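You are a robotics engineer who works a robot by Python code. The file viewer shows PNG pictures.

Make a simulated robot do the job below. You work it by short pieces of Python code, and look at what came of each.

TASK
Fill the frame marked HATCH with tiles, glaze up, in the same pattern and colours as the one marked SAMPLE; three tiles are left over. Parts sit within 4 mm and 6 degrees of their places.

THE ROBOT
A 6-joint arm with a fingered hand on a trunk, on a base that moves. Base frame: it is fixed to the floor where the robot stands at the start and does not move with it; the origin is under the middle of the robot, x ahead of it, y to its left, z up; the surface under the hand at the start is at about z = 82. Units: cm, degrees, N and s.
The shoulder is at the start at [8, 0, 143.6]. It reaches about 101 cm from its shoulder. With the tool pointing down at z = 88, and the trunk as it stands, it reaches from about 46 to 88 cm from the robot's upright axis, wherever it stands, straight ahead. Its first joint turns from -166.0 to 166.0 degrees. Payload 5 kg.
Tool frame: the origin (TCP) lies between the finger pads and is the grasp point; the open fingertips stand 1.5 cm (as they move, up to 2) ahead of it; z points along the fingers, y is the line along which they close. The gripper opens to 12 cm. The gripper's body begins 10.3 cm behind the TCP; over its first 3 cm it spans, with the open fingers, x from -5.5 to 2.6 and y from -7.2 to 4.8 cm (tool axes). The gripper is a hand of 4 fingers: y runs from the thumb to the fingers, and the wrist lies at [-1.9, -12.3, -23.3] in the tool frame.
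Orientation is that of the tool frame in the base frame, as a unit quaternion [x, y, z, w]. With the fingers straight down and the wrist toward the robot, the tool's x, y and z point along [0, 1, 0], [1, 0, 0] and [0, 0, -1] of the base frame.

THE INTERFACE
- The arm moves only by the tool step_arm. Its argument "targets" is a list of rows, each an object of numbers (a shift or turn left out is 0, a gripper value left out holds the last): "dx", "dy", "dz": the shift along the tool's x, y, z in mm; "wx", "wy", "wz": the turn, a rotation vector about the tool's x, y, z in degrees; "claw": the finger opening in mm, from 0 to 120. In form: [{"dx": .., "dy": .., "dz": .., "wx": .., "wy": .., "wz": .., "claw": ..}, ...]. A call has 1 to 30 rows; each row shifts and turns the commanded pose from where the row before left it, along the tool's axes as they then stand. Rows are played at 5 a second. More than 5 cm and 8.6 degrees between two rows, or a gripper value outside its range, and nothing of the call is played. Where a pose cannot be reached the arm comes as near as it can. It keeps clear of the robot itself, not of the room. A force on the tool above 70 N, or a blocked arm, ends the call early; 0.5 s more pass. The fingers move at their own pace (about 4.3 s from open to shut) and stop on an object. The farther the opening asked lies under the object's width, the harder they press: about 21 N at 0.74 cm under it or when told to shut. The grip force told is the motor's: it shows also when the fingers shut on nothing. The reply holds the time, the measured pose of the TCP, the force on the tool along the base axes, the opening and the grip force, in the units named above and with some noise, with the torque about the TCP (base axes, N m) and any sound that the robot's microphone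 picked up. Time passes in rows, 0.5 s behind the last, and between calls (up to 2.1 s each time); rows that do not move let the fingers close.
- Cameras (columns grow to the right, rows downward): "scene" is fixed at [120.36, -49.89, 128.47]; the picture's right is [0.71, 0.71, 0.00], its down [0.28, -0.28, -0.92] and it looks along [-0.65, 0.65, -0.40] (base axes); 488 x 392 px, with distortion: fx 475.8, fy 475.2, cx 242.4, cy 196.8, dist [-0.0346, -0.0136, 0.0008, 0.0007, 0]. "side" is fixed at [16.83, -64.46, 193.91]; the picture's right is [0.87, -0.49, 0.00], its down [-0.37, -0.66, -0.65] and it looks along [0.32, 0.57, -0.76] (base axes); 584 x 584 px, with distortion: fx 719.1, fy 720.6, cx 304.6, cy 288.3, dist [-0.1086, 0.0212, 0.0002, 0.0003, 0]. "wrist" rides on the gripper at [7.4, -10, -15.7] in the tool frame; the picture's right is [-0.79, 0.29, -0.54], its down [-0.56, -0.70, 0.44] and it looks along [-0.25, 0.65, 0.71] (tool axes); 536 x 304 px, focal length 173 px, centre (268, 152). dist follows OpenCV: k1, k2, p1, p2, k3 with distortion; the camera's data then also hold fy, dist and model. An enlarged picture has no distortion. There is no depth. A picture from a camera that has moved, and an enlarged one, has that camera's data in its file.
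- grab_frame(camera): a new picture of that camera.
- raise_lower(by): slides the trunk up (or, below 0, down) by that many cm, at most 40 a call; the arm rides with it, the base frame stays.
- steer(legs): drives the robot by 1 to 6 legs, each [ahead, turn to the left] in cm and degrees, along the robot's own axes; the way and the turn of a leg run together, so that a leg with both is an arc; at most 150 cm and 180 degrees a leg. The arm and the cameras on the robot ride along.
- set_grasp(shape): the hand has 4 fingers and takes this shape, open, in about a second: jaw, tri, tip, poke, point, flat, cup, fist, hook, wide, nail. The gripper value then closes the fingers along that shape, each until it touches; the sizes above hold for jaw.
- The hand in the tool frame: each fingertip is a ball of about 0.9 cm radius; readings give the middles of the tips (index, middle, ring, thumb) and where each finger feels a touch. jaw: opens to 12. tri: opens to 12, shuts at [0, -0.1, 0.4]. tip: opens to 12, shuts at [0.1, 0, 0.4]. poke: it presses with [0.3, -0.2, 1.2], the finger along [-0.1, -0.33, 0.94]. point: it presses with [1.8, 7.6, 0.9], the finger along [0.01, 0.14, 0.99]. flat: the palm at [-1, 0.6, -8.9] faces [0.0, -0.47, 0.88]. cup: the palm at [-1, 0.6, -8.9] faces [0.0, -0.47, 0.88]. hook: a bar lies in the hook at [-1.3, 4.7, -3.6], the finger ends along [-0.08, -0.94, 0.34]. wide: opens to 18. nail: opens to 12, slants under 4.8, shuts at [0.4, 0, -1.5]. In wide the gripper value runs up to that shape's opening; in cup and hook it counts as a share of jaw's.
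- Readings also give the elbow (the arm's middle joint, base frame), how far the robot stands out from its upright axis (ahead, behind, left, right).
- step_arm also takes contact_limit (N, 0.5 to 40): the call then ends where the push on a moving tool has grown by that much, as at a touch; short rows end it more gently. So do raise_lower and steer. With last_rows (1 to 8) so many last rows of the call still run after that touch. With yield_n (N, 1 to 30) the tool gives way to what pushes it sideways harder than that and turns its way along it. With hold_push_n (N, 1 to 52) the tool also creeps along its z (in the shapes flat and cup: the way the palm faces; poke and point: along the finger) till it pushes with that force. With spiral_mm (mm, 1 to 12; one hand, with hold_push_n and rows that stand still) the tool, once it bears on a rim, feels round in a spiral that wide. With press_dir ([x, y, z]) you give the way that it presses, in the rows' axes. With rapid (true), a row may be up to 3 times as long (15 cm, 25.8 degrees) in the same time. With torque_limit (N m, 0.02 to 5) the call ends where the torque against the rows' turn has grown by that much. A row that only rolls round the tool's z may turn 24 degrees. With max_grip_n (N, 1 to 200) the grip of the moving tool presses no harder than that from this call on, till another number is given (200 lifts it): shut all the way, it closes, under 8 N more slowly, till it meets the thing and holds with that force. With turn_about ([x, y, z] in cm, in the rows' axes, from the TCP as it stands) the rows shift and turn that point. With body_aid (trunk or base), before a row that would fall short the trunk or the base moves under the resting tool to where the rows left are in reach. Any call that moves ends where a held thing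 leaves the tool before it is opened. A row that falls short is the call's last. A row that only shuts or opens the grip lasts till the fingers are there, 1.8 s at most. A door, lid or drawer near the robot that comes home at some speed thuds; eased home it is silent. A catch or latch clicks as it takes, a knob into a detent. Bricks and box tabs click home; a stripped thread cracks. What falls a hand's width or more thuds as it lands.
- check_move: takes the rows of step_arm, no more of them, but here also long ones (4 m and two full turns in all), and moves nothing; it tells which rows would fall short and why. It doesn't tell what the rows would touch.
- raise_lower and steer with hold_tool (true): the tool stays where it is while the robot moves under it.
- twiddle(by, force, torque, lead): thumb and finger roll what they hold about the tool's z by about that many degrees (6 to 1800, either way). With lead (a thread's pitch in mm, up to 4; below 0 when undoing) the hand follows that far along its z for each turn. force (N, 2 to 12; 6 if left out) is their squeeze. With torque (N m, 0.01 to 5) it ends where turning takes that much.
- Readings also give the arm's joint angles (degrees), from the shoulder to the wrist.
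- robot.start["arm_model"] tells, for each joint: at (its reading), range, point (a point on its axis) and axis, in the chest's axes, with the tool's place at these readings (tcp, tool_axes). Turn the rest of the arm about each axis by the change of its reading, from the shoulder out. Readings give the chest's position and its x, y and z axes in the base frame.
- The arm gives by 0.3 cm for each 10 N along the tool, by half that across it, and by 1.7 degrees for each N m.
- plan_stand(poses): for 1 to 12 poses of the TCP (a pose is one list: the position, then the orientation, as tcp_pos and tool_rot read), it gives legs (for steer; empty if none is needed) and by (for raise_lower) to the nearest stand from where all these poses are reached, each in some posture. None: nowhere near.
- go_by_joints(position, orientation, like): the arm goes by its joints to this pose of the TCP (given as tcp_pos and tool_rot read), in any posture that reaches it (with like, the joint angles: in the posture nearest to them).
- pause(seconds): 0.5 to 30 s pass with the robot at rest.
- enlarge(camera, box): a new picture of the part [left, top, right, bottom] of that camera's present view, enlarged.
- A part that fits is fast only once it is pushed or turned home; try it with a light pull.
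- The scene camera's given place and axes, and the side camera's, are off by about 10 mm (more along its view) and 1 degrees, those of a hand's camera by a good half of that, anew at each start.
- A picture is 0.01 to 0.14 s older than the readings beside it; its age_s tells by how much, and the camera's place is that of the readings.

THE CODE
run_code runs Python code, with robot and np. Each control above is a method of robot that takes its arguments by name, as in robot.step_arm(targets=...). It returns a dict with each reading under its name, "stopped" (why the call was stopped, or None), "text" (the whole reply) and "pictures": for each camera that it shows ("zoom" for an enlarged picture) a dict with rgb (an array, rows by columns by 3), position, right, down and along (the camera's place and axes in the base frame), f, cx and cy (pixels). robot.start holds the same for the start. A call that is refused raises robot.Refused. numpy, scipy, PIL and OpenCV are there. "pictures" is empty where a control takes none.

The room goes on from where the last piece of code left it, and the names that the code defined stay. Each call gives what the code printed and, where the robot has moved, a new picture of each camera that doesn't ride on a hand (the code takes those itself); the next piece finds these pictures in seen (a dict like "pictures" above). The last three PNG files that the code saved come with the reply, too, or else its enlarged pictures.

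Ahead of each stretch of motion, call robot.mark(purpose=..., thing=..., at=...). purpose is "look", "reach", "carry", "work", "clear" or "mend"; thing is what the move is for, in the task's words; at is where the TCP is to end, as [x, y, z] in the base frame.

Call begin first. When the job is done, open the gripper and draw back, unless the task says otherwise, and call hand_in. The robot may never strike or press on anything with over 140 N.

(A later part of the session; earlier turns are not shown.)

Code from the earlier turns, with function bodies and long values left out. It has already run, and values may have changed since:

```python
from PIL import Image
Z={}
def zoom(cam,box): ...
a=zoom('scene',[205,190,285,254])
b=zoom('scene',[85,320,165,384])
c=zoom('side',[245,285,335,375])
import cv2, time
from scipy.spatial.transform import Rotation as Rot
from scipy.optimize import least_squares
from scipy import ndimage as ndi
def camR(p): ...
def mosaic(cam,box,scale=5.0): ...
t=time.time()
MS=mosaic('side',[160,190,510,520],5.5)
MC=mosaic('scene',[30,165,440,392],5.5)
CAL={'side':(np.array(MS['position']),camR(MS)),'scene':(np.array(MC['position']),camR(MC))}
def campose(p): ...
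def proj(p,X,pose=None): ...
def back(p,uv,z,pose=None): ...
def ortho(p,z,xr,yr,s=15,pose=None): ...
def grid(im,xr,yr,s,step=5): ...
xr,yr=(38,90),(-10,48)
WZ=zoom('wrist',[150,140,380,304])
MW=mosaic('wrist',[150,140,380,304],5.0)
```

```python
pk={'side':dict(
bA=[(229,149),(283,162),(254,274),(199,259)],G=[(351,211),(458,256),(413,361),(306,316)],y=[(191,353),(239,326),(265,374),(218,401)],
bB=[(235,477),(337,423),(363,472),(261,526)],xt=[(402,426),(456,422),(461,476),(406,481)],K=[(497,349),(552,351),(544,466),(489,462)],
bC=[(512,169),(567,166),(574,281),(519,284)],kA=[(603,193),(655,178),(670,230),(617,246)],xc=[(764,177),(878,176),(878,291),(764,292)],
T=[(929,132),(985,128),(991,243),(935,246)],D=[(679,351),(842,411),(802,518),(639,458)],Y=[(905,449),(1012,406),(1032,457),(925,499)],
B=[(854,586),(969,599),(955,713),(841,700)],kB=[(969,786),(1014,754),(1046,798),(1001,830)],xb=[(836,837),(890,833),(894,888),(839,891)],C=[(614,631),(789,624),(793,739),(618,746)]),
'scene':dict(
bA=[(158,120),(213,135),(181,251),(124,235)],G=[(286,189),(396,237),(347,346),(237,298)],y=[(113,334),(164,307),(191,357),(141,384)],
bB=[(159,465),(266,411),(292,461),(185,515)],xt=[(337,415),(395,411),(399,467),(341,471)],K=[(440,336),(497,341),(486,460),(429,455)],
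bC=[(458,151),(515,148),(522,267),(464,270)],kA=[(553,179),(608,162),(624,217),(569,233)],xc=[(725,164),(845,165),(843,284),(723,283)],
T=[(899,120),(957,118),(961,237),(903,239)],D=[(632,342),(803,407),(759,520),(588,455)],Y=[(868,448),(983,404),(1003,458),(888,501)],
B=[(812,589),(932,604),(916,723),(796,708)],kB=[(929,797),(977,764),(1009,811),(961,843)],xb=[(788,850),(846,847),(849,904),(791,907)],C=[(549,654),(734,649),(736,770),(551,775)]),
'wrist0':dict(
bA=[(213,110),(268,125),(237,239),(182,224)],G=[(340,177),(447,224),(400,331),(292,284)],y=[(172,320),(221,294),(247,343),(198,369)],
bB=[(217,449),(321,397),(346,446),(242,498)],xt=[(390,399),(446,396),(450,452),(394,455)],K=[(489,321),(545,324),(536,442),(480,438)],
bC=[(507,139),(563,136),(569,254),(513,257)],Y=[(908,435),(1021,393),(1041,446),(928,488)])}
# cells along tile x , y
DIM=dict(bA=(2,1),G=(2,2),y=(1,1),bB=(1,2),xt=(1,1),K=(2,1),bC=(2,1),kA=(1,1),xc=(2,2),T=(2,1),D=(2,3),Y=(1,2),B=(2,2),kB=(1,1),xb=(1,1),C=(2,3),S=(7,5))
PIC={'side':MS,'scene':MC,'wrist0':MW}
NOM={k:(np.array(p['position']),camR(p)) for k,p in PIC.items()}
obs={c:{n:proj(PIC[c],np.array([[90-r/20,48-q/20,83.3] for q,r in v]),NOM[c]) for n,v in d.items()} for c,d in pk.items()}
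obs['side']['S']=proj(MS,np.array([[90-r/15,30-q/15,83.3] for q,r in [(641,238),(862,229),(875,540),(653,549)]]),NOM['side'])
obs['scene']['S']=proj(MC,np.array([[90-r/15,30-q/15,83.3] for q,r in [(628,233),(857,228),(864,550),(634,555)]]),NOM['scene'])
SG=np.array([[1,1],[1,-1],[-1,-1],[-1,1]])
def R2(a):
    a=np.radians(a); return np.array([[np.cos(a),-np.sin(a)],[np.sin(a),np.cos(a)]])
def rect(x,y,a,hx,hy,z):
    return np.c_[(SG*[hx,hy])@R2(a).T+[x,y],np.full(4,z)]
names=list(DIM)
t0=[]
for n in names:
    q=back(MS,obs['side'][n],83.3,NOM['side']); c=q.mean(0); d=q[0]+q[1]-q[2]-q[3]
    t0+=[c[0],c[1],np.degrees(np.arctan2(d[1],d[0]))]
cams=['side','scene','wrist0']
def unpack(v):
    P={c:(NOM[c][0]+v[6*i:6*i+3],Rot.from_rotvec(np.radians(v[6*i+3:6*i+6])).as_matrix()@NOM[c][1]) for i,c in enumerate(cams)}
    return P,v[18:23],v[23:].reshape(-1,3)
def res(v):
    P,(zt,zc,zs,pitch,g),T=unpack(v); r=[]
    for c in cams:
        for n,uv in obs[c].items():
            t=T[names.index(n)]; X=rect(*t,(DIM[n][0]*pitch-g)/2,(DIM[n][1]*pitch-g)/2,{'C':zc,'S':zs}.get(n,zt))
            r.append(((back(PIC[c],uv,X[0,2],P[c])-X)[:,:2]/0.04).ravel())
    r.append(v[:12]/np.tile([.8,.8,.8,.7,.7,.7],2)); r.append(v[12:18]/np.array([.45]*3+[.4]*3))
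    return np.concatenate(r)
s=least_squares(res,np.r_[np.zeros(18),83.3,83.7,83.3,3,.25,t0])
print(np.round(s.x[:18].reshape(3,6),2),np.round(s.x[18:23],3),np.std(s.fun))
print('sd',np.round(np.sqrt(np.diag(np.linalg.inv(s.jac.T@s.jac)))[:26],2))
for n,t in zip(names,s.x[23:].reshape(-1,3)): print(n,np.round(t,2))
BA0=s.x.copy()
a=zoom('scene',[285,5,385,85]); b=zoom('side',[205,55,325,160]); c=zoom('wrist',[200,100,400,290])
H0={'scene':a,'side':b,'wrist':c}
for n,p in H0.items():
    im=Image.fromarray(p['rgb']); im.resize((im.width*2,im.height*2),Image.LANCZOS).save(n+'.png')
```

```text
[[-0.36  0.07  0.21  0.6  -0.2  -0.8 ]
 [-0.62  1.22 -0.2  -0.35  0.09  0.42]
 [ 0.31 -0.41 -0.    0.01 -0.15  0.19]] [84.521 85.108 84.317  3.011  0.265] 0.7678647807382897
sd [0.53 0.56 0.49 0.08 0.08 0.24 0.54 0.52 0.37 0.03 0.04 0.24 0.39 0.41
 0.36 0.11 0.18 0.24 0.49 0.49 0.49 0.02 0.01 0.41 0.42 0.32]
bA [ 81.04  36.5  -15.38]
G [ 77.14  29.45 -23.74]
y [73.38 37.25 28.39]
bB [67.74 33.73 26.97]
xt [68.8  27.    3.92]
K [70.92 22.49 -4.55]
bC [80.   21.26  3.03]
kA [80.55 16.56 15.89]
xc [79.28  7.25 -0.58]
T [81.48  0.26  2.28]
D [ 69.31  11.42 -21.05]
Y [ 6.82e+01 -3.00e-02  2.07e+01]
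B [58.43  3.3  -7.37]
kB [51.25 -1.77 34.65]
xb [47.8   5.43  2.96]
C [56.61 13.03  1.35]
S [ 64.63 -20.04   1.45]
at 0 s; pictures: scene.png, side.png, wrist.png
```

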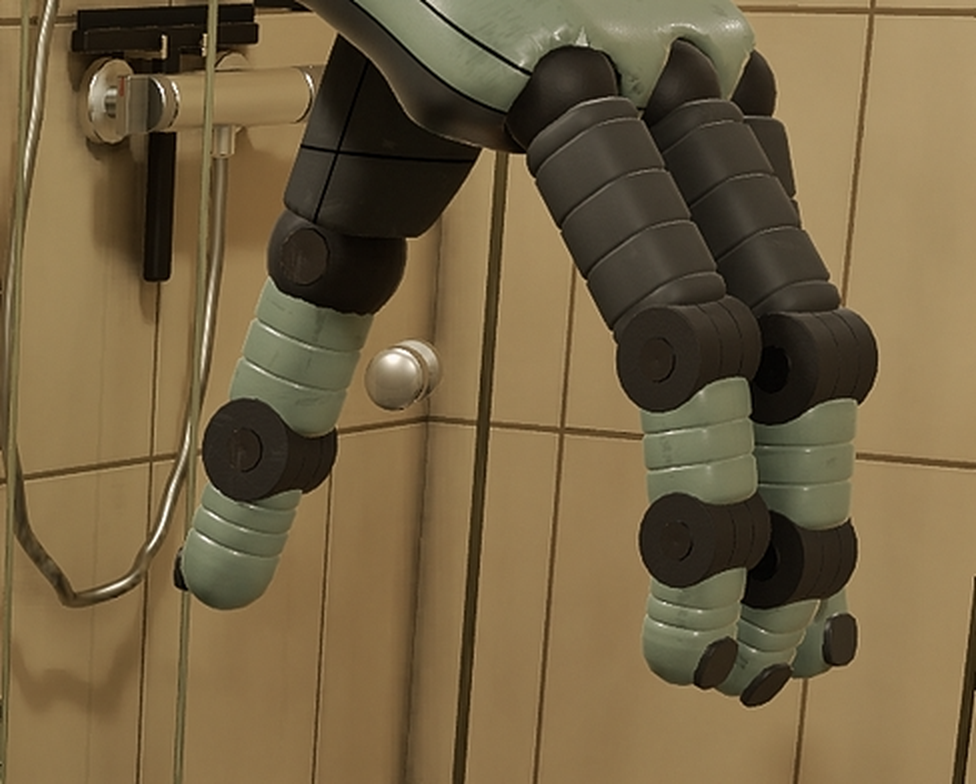

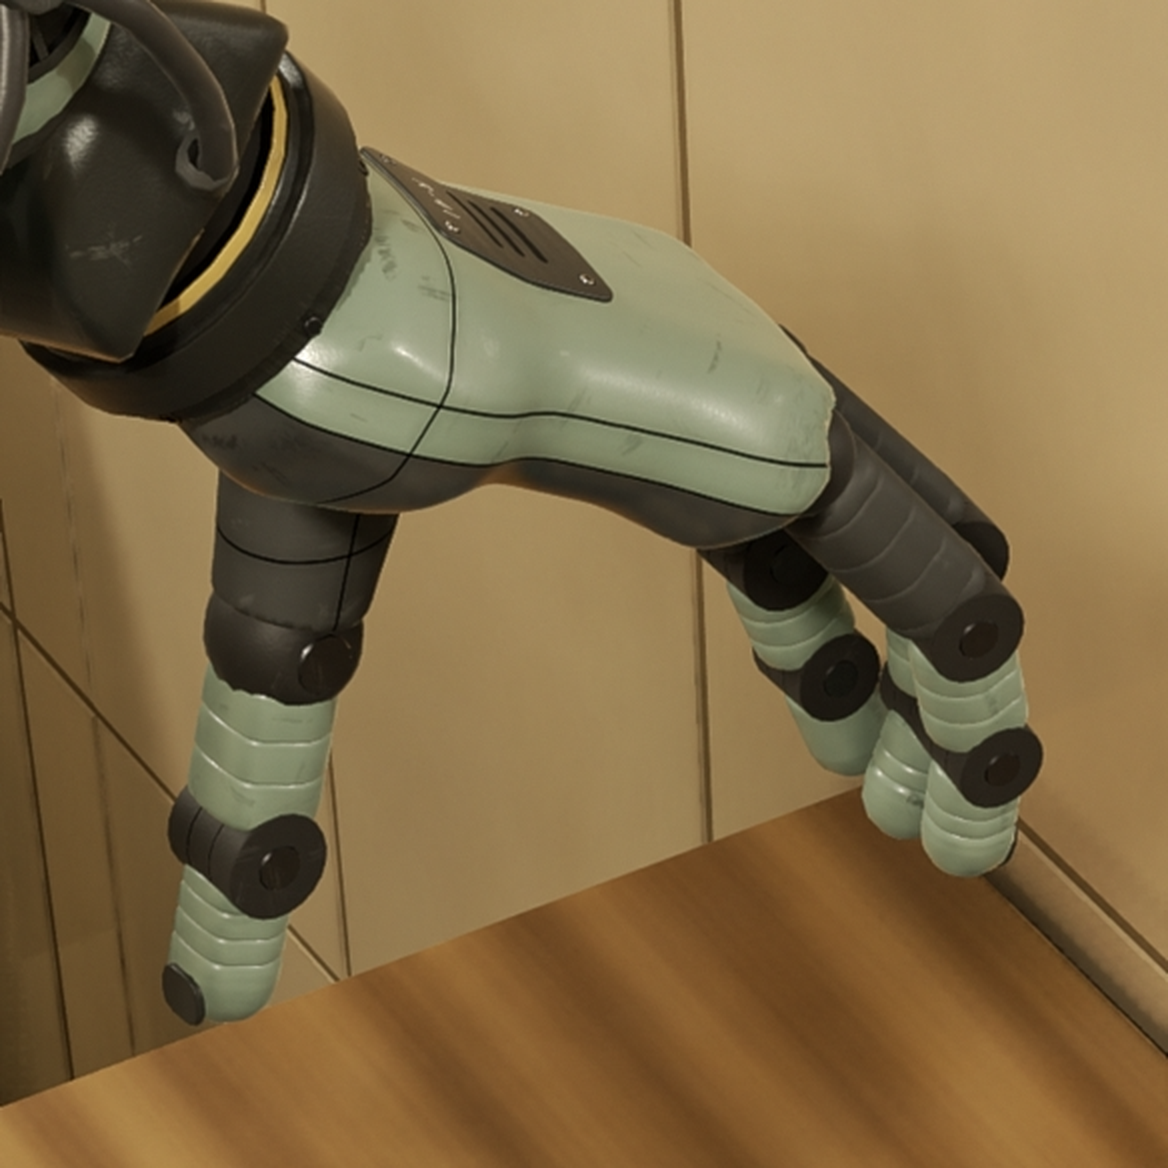

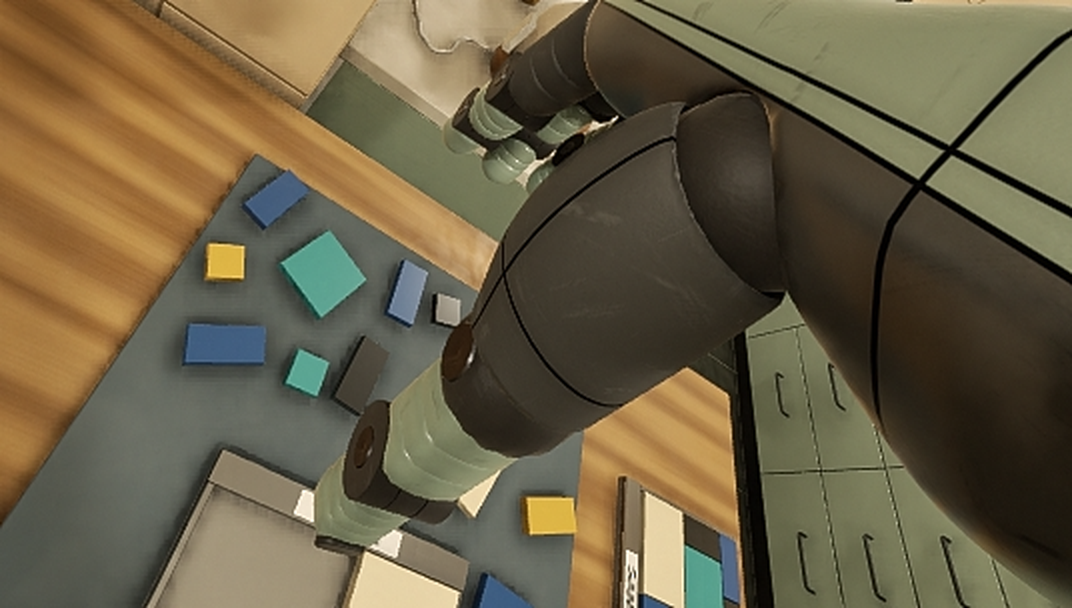

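```python
Pp,gl,T0=unpack(BA0)
CAL.update(Pp)
TILE={n:np.array(t) for n,t in zip(names,T0)}
def crop_overlay(p,segs,pad=25,up=4,pose=None,circles=()):
    uv=np.array([proj(p,np.array(s),pose) for s in segs])
    lo=np.maximum(uv.reshape(-1,2).min(0)-pad,0).astype(int); hi=(uv.reshape(-1,2).max(0)+pad).astype(int)
    im=cv2.resize(p['rgb'][lo[1]:hi[1],lo[0]:hi[0]],None,fx=up,fy=up,interpolation=cv2.INTER_CUBIC)
    for s in uv:
        a,b=((s-lo+.5)*up-.5)
        n=max(2,int(np.linalg.norm(b-a)/9))
        for t in np.linspace(0,1,n):
            q=np.round(a+(b-a)*t).astype(int)
            if 0<=q[1]<im.shape[0]-1 and 0<=q[0]<im.shape[1]-1: im[q[1],q[0]]=(255,0,0)
    return im
def profile(p,A,B,off,pose=None,n=30):
    # colour profile across segment AB, px offsets along image normal
    a,b=proj(p,np.array([A,B]),pose); t=(b-a)/np.linalg.norm(b-a); nn=np.array([-t[1],t[0]])
    P=a+(b-a)*np.linspace(0,1,n)[:,None]
    Q=(P[:,None,:]+off[None,:,None]*nn).astype(np.float32)
    if 'f32' not in p: p['f32']=np.sqrt(p['rgb'].astype(np.float32)+8)*16
    return cv2.remap(p['f32'],Q[...,0],Q[...,1],cv2.INTER_CUBIC),(a+b)/2,nn
ims=[]
for n in ['T','Y','B']:
    X=rect(*TILE[n],(DIM[n][0]*3.011-.265)/2,(DIM[n][1]*3.011-.265)/2,84.521)
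    segs=[(X[i],X[(i+1)%4]) for i in range(4)]+[(X[1],X[1]-[0,0,1.2])]
    Image.fromarray(crop_overlay(MC,segs,up=5 if n!='B' else 4)).save(f'c{n}.png')
```

```text
at 0 s; pictures: cT.png, cY.png, cB.png
```

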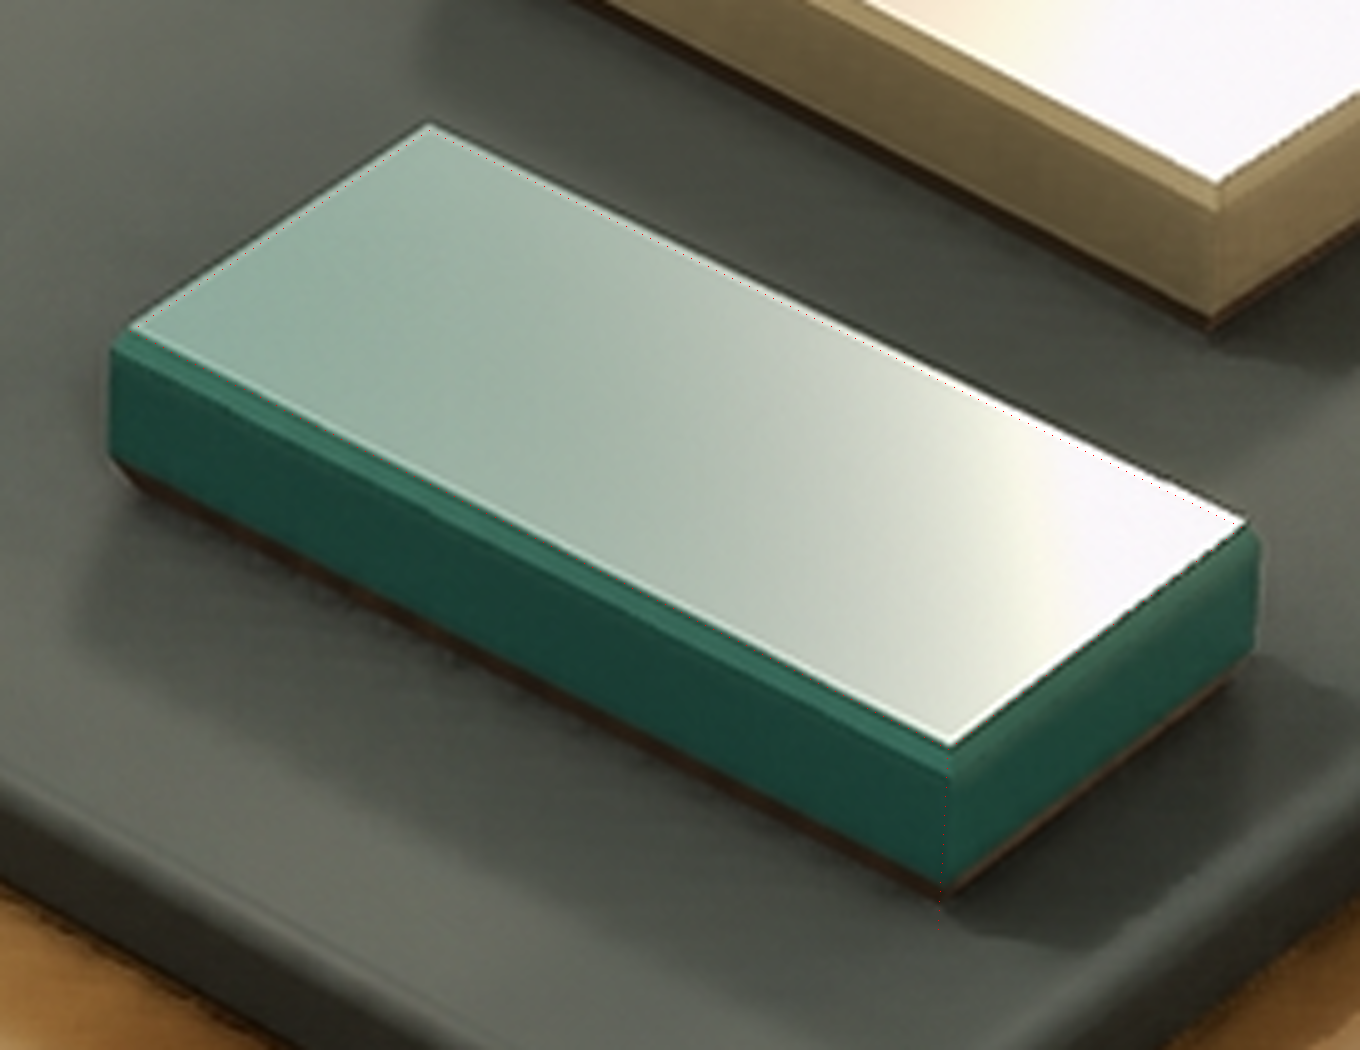

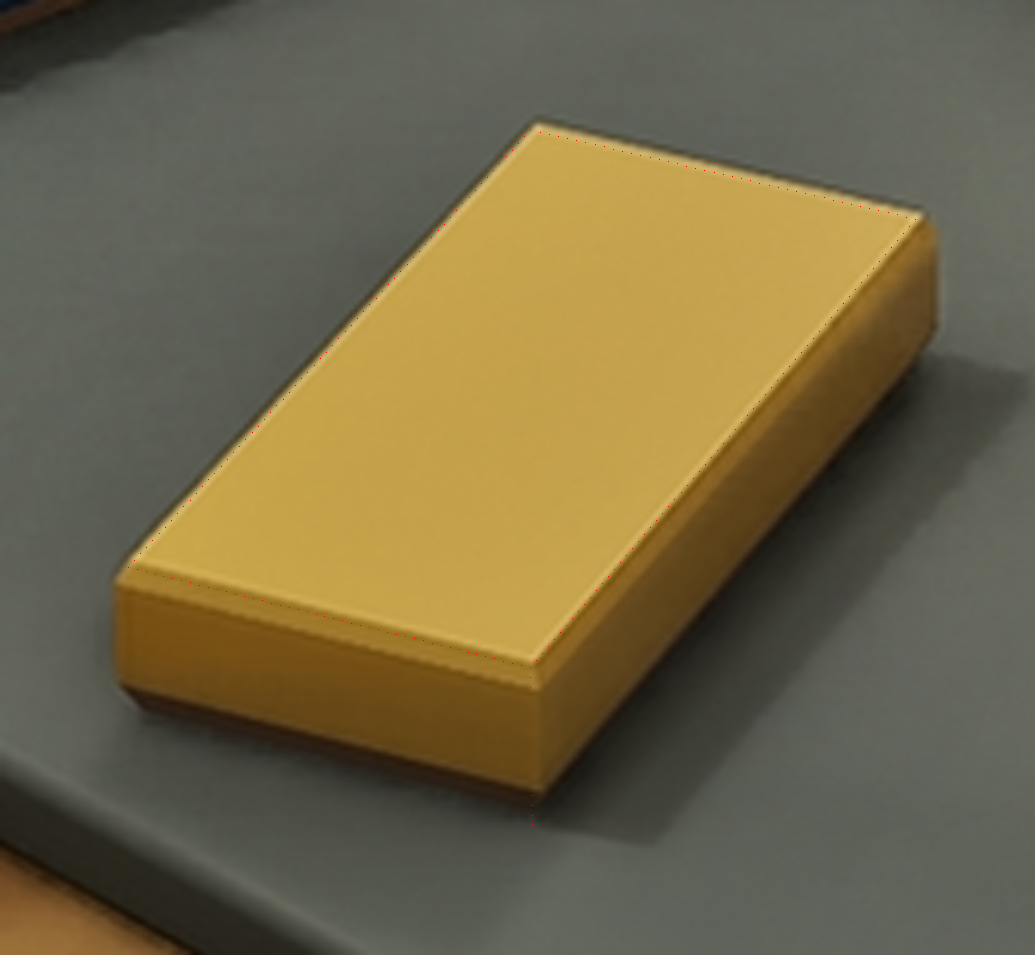

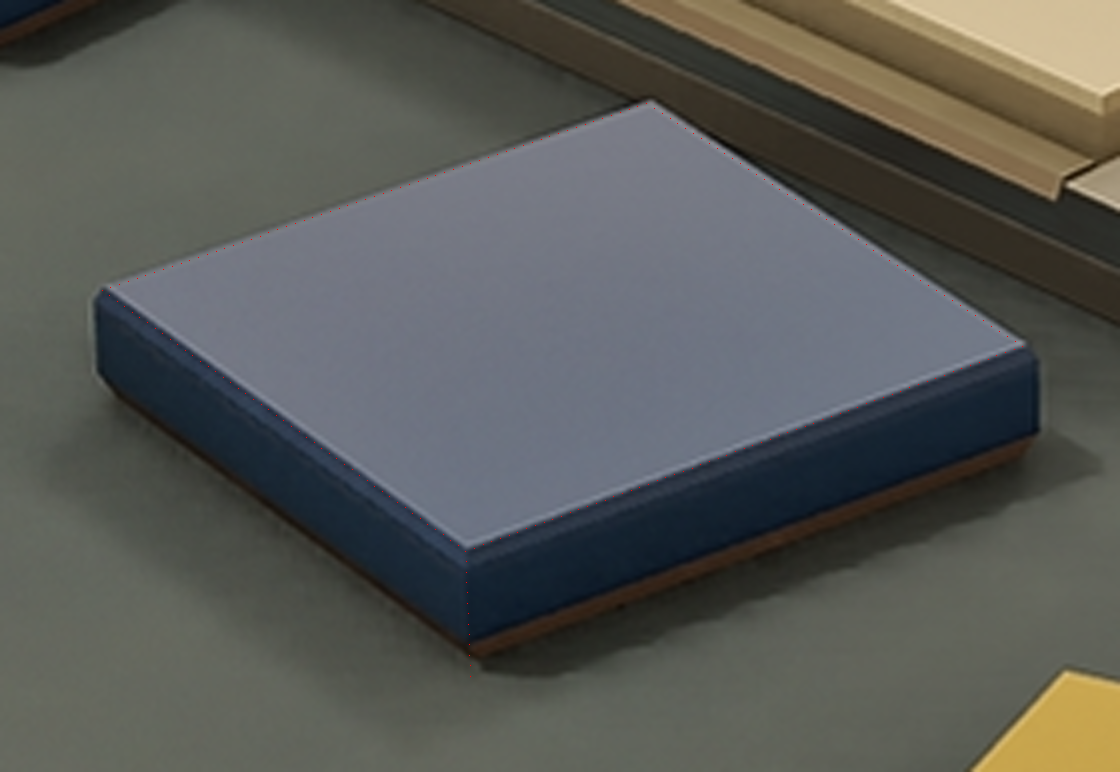

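```python
SH=dict(zt=84.521,zc=85.108,P=3.011,g=0.10,c=0.08,cz=0.08,hs=0.81)
def tile_edges(dim,SH):
    # local edges (origin: middle of top face). returns list (side,kind,A,B,normal)
    hx,hy=(dim[0]*SH['P']-SH['g'])/2,(dim[1]*SH['P']-SH['g'])/2
    out=[]
    N=[(1,0,0),(0,-1,0),(-1,0,0),(0,1,0)]
    for k,(ins,z) in enumerate([(SH['c'],0),(0,-SH['cz']),(0,-SH['hs'])]):
        X=np.c_[SG*[hx-ins,hy-ins],np.full(4,z)]
        for i in range(4): out.append((i,k,X[i],X[(i+1)%4],np.array(N[i],float)))
    return out
def Rz(a): return Rot.from_euler('z',a,degrees=True).as_matrix()
def vis_edges(dim,pos,R,cpos):
    v=(cpos-pos)@R; v/=np.linalg.norm(v); o=[]
    for idx,(i,k,A,B,n) in enumerate(tile_edges(dim,SH)):
        s=v@n; ch=(v@n+v[2])/1.414
        if k==0 and (ch<0.03 or ch>0.55): o.append(idx)
        if k==1 and ch>=0.03 and (s<0.0 or s>0.12): o.append(idx)
        if k==2 and s>0.12: o.append(idx)
    return o
def find_edge(p,A,B,pose,w=1.6,thr=3.0):
    off=np.arange(-w-1,w+1.01,0.25)
    pr,mid,nn=profile(p,A,B,off,pose,n=20)
    h,wd=p['rgb'].shape[:2]
    if not(12<mid[0]<wd-12 and 12<mid[1]<h-12) or pr.min()<46: return None
    g=(pr[:,4:]-pr[:,:-4]); gm=np.linalg.norm(g.mean(0),axis=-1); o=off[2:-2]
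    i=gm.argmax()
    if i==0 or i==len(gm)-1 or gm[i]<thr: return None
    u=g.mean(0)[i]/gm[i]; al=g[:,i]@u
    if np.percentile(al,15)<0.3*gm[i]: return None
    d=o[i]+0.25*0.5*(gm[i-1]-gm[i+1])/(gm[i-1]-2*gm[i]+gm[i+1])
    return mid+d*nn,nn,gm[i],d
def meas_tile(p,dim,pos,R,pose=None,w=1.6,thr=5.0,kinds=(0,1,2),occl=None):
    pose=pose or campose(p); E=tile_edges(dim,SH); out=[]
    for idx in vis_edges(dim,pos,R,pose[0]):
        i,k,A,B,n=E[idx]
        if k not in kinds: continue
        L=np.linalg.norm(B-A); m=max(2,int(round(L/1.0)))
        ts=np.linspace(0.2/L,1-0.2/L,m+1)
        for t0,t1 in zip(ts[:-1],ts[1:]):
            a,b=pos+R@(A+(B-A)*t0),pos+R@(A+(B-A)*t1)
            if occl is not None and (occl(a,pose[0]) or occl(b,pose[0])): continue
            e=find_edge(p,a,b,pose,w,thr)
            if e is not None: out.append((idx,(t0+t1)/2,*e[0],*e[1],e[2],e[3]))
    return np.array(out).reshape(-1,8)
def edge_res(p,M,dim,pos,R,pose,SH):
    E=tile_edges(dim,SH); A=np.array([e[2] for e in E]); B=np.array([e[3] for e in E]); i=M[:,0].astype(int)
    X=(A[i]+(B[i]-A[i])*M[:,1:2])@R.T+pos
    return ((proj(p,X,pose)-M[:,2:4])*M[:,4:6]).sum(1)
tn=[n for n in names if n!='S']
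shk=list(SH)
v=np.r_[BA0[:18],[SH[k] for k in shk],np.array([TILE[n] for n in tn]).ravel()]
def unp(v):
    P={c:(NOM[c][0]+v[6*i:6*i+3],Rot.from_rotvec(np.radians(v[6*i+3:6*i+6])).as_matrix()@NOM[c][1]) for i,c in enumerate(cams)}
    return P,dict(zip(shk,v[18:25])),dict(zip(tn,v[25:].reshape(-1,3)))
for it in range(3):
    P,SH,TT=unp(v)
    ME={(c,n):meas_tile(PIC[c],DIM[n],np.r_[TT[n][:2],SH['zc' if n=='C' else 'zt']],Rz(TT[n][2]),P[c],w=1.5 if it==0 else 1.0,kinds=(0,1) if n=='C' else (0,1,2)) for c in cams for n in pk[c]}
    def res(v):
        P,S_,TT=unp(v)
        r=[edge_res(PIC[c],M,DIM[n],np.r_[TT[n][:2],S_['zc' if n=='C' else 'zt']],Rz(TT[n][2]),P[c],S_)/0.4 for (c,n),M in ME.items() if len(M)]
        r.append(v[:12]/np.tile([.8,.8,.8,.7,.7,.7],2)); r.append(v[12:18]/np.array([.45]*3+[.4]*3))
        return np.concatenate(r)
    s=least_squares(res,v,loss='soft_l1',f_scale=1.5,max_nfev=15); v=s.x
    print(len(s.fun),np.std(s.fun)*.4,np.round(v[:25],3))
P,SH,TT=unp(v); CAL.update(P); TILE.update(TT); BA1=v.copy(); ME0=ME
for n in tn: print(n,np.round(TT[n],2),[len(ME.get((c,n),[])) for c in cams])
```

```text
1260 0.5852739633962089 [-3.5600e-01 -1.4800e-01  1.1930e+00  4.1300e-01 -2.4000e-02 -7.8400e-01
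 -2.8100e-01  9.4700e-01 -3.3900e-01 -2.8600e-01  1.9600e-01  4.6500e-01
  2.0300e-01 -1.9600e-01 -1.6900e-01 -1.0500e-01 -2.6800e-01  9.0000e-02
  8.4375e+01  8.4979e+01  3.0300e+00  9.2000e-02  7.1000e-02  1.2600e-01
  8.6600e-01]
1285 0.2510651598405088 [-4.2300e-01 -1.9900e-01  1.0990e+00  4.3600e-01 -2.2000e-02 -7.4900e-01
 -3.2700e-01  1.0030e+00 -4.2400e-01 -2.8200e-01  2.0100e-01  5.0500e-01
  2.4000e-01 -1.8800e-01 -1.3200e-01 -4.8000e-02 -7.3000e-02  1.0100e-01
  8.4285e+01  8.4895e+01  3.0290e+00  8.0000e-02  7.7000e-02  1.2900e-01
  8.6100e-01]
1319 0.2622898623919402 [-4.0200e-01 -2.0400e-01  1.0910e+00  4.4900e-01 -1.5000e-02 -7.5500e-01
 -3.1900e-01  1.0050e+00 -4.1900e-01 -2.8000e-01  2.0100e-01  4.9900e-01
  2.3100e-01 -1.8700e-01 -1.3300e-01 -2.8000e-02 -1.0600e-01  9.2000e-02
  8.4289e+01  8.4901e+01  3.0300e+00  8.2000e-02  7.7000e-02  1.2900e-01
  8.6100e-01]
bA [ 80.98  36.71 -16.16] [36, 36, 22]
G [ 77.06  29.63 -24.02] [36, 48, 42]
y [73.25 37.44 28.06] [24, 13, 24]
bB [67.61 33.94 26.86] [36, 16, 33]
xt [68.67 27.15  4.36] [24, 21, 21]
K [70.79 22.63 -5.1 ] [35, 26, 29]
bC [79.92 21.38  3.42] [36, 35, 27]
kA [80.52 16.64 15.93] [22, 16, 0]
xc [79.27  7.26 -0.56] [48, 48, 0]
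T [81.46  0.25  2.4 ] [36, 33, 0]
D [ 69.2   11.49 -21.17] [60, 60, 0]
Y [ 6.811e+01 -1.000e-02  2.049e+01] [36, 35, 18]
B [58.27  3.35 -7.56] [44, 42, 0]
kB [51.04 -1.75 34.46] [24, 23, 0]
xb [47.53  5.49  3.43] [24, 22, 0]
C [56.46 13.08  1.45] [45, 45, 0]
at 0 s; pictures: none, as the robot has not moved
```

```python
np.set_printoptions(suppress=True,precision=3,linewidth=160)
Pt=SH['P']; ya=TILE['C'][2]
HC=TILE['C'][:2]+R2(ya)@np.array([-1.5*Pt,2*Pt])   # hatch centre guess
def h2b(u,v,z): return np.r_[HC+R2(ya)@np.array([u,v]),SH['zc']+z]
panels=[]
for nm,ax,sg,half,rng in [('+x',0,1,2.5,(6,9.5)),('-x',0,-1,2.5,(-7,7)),('+y',1,1,3.5,(0,6)),('-y',1,-1,3.5,(-6,0))]:
    im=np.full((500,600,3),255,np.uint8); S_=200
    def px(a,z): return (int((a+1.0)*S_),int((0.3-z)*S_))
    for a in np.arange(-1,2.01,.1): cv2.line(im,px(a,.3),px(a,-2.2),(150,)*3 if abs(a-round(a*2)/2)<.01 else (230,)*3,1)
    for z in np.arange(-2.2,.31,.1): cv2.line(im,px(-1,z),px(2,z),(150,)*3 if abs(z-round(z*2)/2)<.01 else (230,)*3,1)
    cv2.line(im,px(0,.3),px(0,-2.2),(0,0,0),1); cv2.line(im,px(-1,0),px(2,0),(0,0,0),1); cv2.putText(im,nm,(10,30),0,1,(0,0,0),2)
    for c,col in zip(cams,[(255,0,0),(0,150,0),(0,0,255)]):
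        if c=='wrist0' and nm in('-x','-y'): continue
        p=PIC[c]; aa=np.arange(-3,4,0.01); bb=np.linspace(*rng,60); z0=-0.5
        X=np.array([[h2b(*((sg*(half*Pt+a),b) if ax==0 else (b,sg*(half*Pt+a))),z0) for a in aa[[0,-1]]] for b in bb])
        X=X[:,:1]+(X[:,1:]-X[:,:1])*np.linspace(0,1,len(aa))[None,:,None]
        uv=proj(p,X).astype(np.float32); pr=cv2.remap(p['f32'],uv[...,0],uv[...,1],cv2.INTER_CUBIC).mean(0)
        g=np.linalg.norm(ndi.gaussian_filter1d(pr,1.5,axis=0,order=1),axis=1)
        from scipy.signal import find_peaks
        pk_,_=find_peaks(g,prominence=0.8)
        cc=CAL[c][0]; cl=R2(-ya)@(cc[:2]-HC); ca=sg*cl[ax]-half*Pt; cz=cc[2]-SH['zc']
        print(nm,c,'slope',round(ca/cz,3),[(round(aa[i],2),round(float(g[i]),1)) for i in pk_])
        for i in pk_:
            k=(ca-aa[i])/(cz-z0); cv2.line(im,px(aa[i]+k*.8,z0+.8),px(aa[i]-k*1.7,z0-1.7),col,1 if g[i]<3 else 2,cv2.LINE_AA)
    panels.append(im)
Image.fromarray(np.vstack([np.hstack(panels[:2]),np.hstack(panels[2:])])).save('sec.png')
def crop(p,X,r=60,up=5):
    u,v_=proj(p,X).astype(int); return cv2.resize(p['rgb'][v_-r:v_+r,u-r:u+r],None,fx=up,fy=up,interpolation=cv2.INTER_CUBIC)
Image.fromarray(np.vstack([np.hstack([crop(MS,h2b(7.5,10.5,-.7)),crop(MS,h2b(-7.5,10.5,-.7))]),np.hstack([crop(MC,h2b(-7.5,10.5,-.7)),crop(MC,h2b(-7.5,-10.5,-.7))])])).save('cr.png')
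```

```text
+x side slope -0.409 [(np.float64(-0.68), 1.1), (np.float64(-0.23), 4.5), (np.float64(-0.06), 2.4), (np.float64(0.11), 14.9), (np.float64(0.19), 1.9), (np.float64(2.07), 2.1), (np.float64(2.16), 23.3), (np.float64(2.23), 3.9), (np.float64(2.33), 4.8)]
+x scene slope 1.367 [(np.float64(0.01), 4.3), (np.float64(0.12), 15.0), (np.float64(0.24), 2.8), (np.float64(2.06), 4.0), (np.float64(2.17), 19.5), (np.float64(2.28), 4.8), (np.float64(2.35), 1.3), (np.float64(2.43), 3.6), (np.float64(2.53), 12.7), (np.float64(2.63), 4.1), (np.float64(2.73), 1.1), (np.float64(3.02), 2.3), (np.float64(3.63), 1.1), (np.float64(3.73), 5.1), (np.float64(3.83), 2.7)]
+x wrist0 slope -0.112 [(np.float64(-0.22), 1.3), (np.float64(0.07), 2.5), (np.float64(0.13), 11.5), (np.float64(0.2), 2.1), (np.float64(2.09), 3.4), (np.float64(2.16), 17.2), (np.float64(2.29), 2.0), (np.float64(2.65), 7.7)]
-x side slope 0.271 [(np.float64(-0.01), 6.7), (np.float64(0.1), 15.2), (np.float64(0.52), 12.5), (np.float64(0.6), 2.7), (np.float64(0.68), 19.0), (np.float64(0.77), 13.0), (np.float64(0.84), 2.0), (np.float64(0.92), 5.4), (np.float64(1.09), 2.5), (np.float64(1.24), 1.9), (np.float64(1.67), 2.5), (np.float64(1.86), 5.5), (np.float64(1.99), 9.4), (np.float64(3.23), 0.9), (np.float64(3.9), 2.8), (np.float64(3.97), 2.4)]
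-x scene slope -1.718 [(np.float64(-1.23), 4.5), (np.float64(-1.0), 1.7), (np.float64(-0.36), 5.8), (np.float64(-0.03), 1.6), (np.float64(0.1), 6.5), (np.float64(0.26), 1.6), (np.float64(0.38), 2.7), (np.float64(0.54), 11.9), (np.float64(0.68), 2.4), (np.float64(1.79), 1.0)]
+y side slope -0.848 [(np.float64(-1.04), 1.9), (np.float64(-0.55), 4.5), (np.float64(-0.22), 9.0), (np.float64(0.05), 10.6), (np.float64(0.38), 2.1), (np.float64(0.48), 17.2), (np.float64(0.58), 2.0)]
+y scene slope -1.859 [(np.float64(-1.57), 1.4), (np.float64(-1.14), 4.0), (np.float64(-0.99), 1.4), (np.float64(-0.56), 1.6), (np.float64(-0.42), 6.9), (np.float64(-0.27), 1.4), (np.float64(-0.1), 2.3), (np.float64(0.05), 9.7), (np.float64(0.21), 2.4), (np.float64(0.33), 3.2), (np.float64(0.49), 14.3), (np.float64(0.64), 4.2)]
+y wrist0 slope 0.228 [(np.float64(-0.41), 2.2), (np.float64(-0.01), 5.8), (np.float64(0.05), 15.3), (np.float64(0.13), 2.3), (np.float64(0.4), 4.4), (np.float64(0.47), 22.6), (np.float64(0.54), 7.7), (np.float64(0.62), 23.1), (np.float64(0.68), 26.2), (np.float64(0.81), 15.0), (np.float64(0.88), 3.7), (np.float64(1.28), 1.8)]
-y side slope 0.655 [(np.float64(0.12), 1.6), (np.float64(0.54), 10.9), (np.float64(0.77), 8.8), (np.float64(1.01), 6.5), (np.float64(1.08), 3.9), (np.float64(1.36), 2.3), (np.float64(1.5), 4.8)]
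-y scene slope 1.368 [(np.float64(0.13), 3.6), (np.float64(0.44), 2.3), (np.float64(0.55), 9.1), (np.float64(0.66), 1.9), (np.float64(0.82), 4.3), (np.float64(0.92), 17.4), (np.float64(1.03), 3.9), (np.float64(1.34), 3.4), (np.float64(1.43), 10.4), (np.float64(1.51), 3.6), (np.float64(1.6), 6.3), (np.float64(2.12), 1.9), (np.float64(2.2), 1.9)]
at 0 s; pictures: sec.png, cr.png
```

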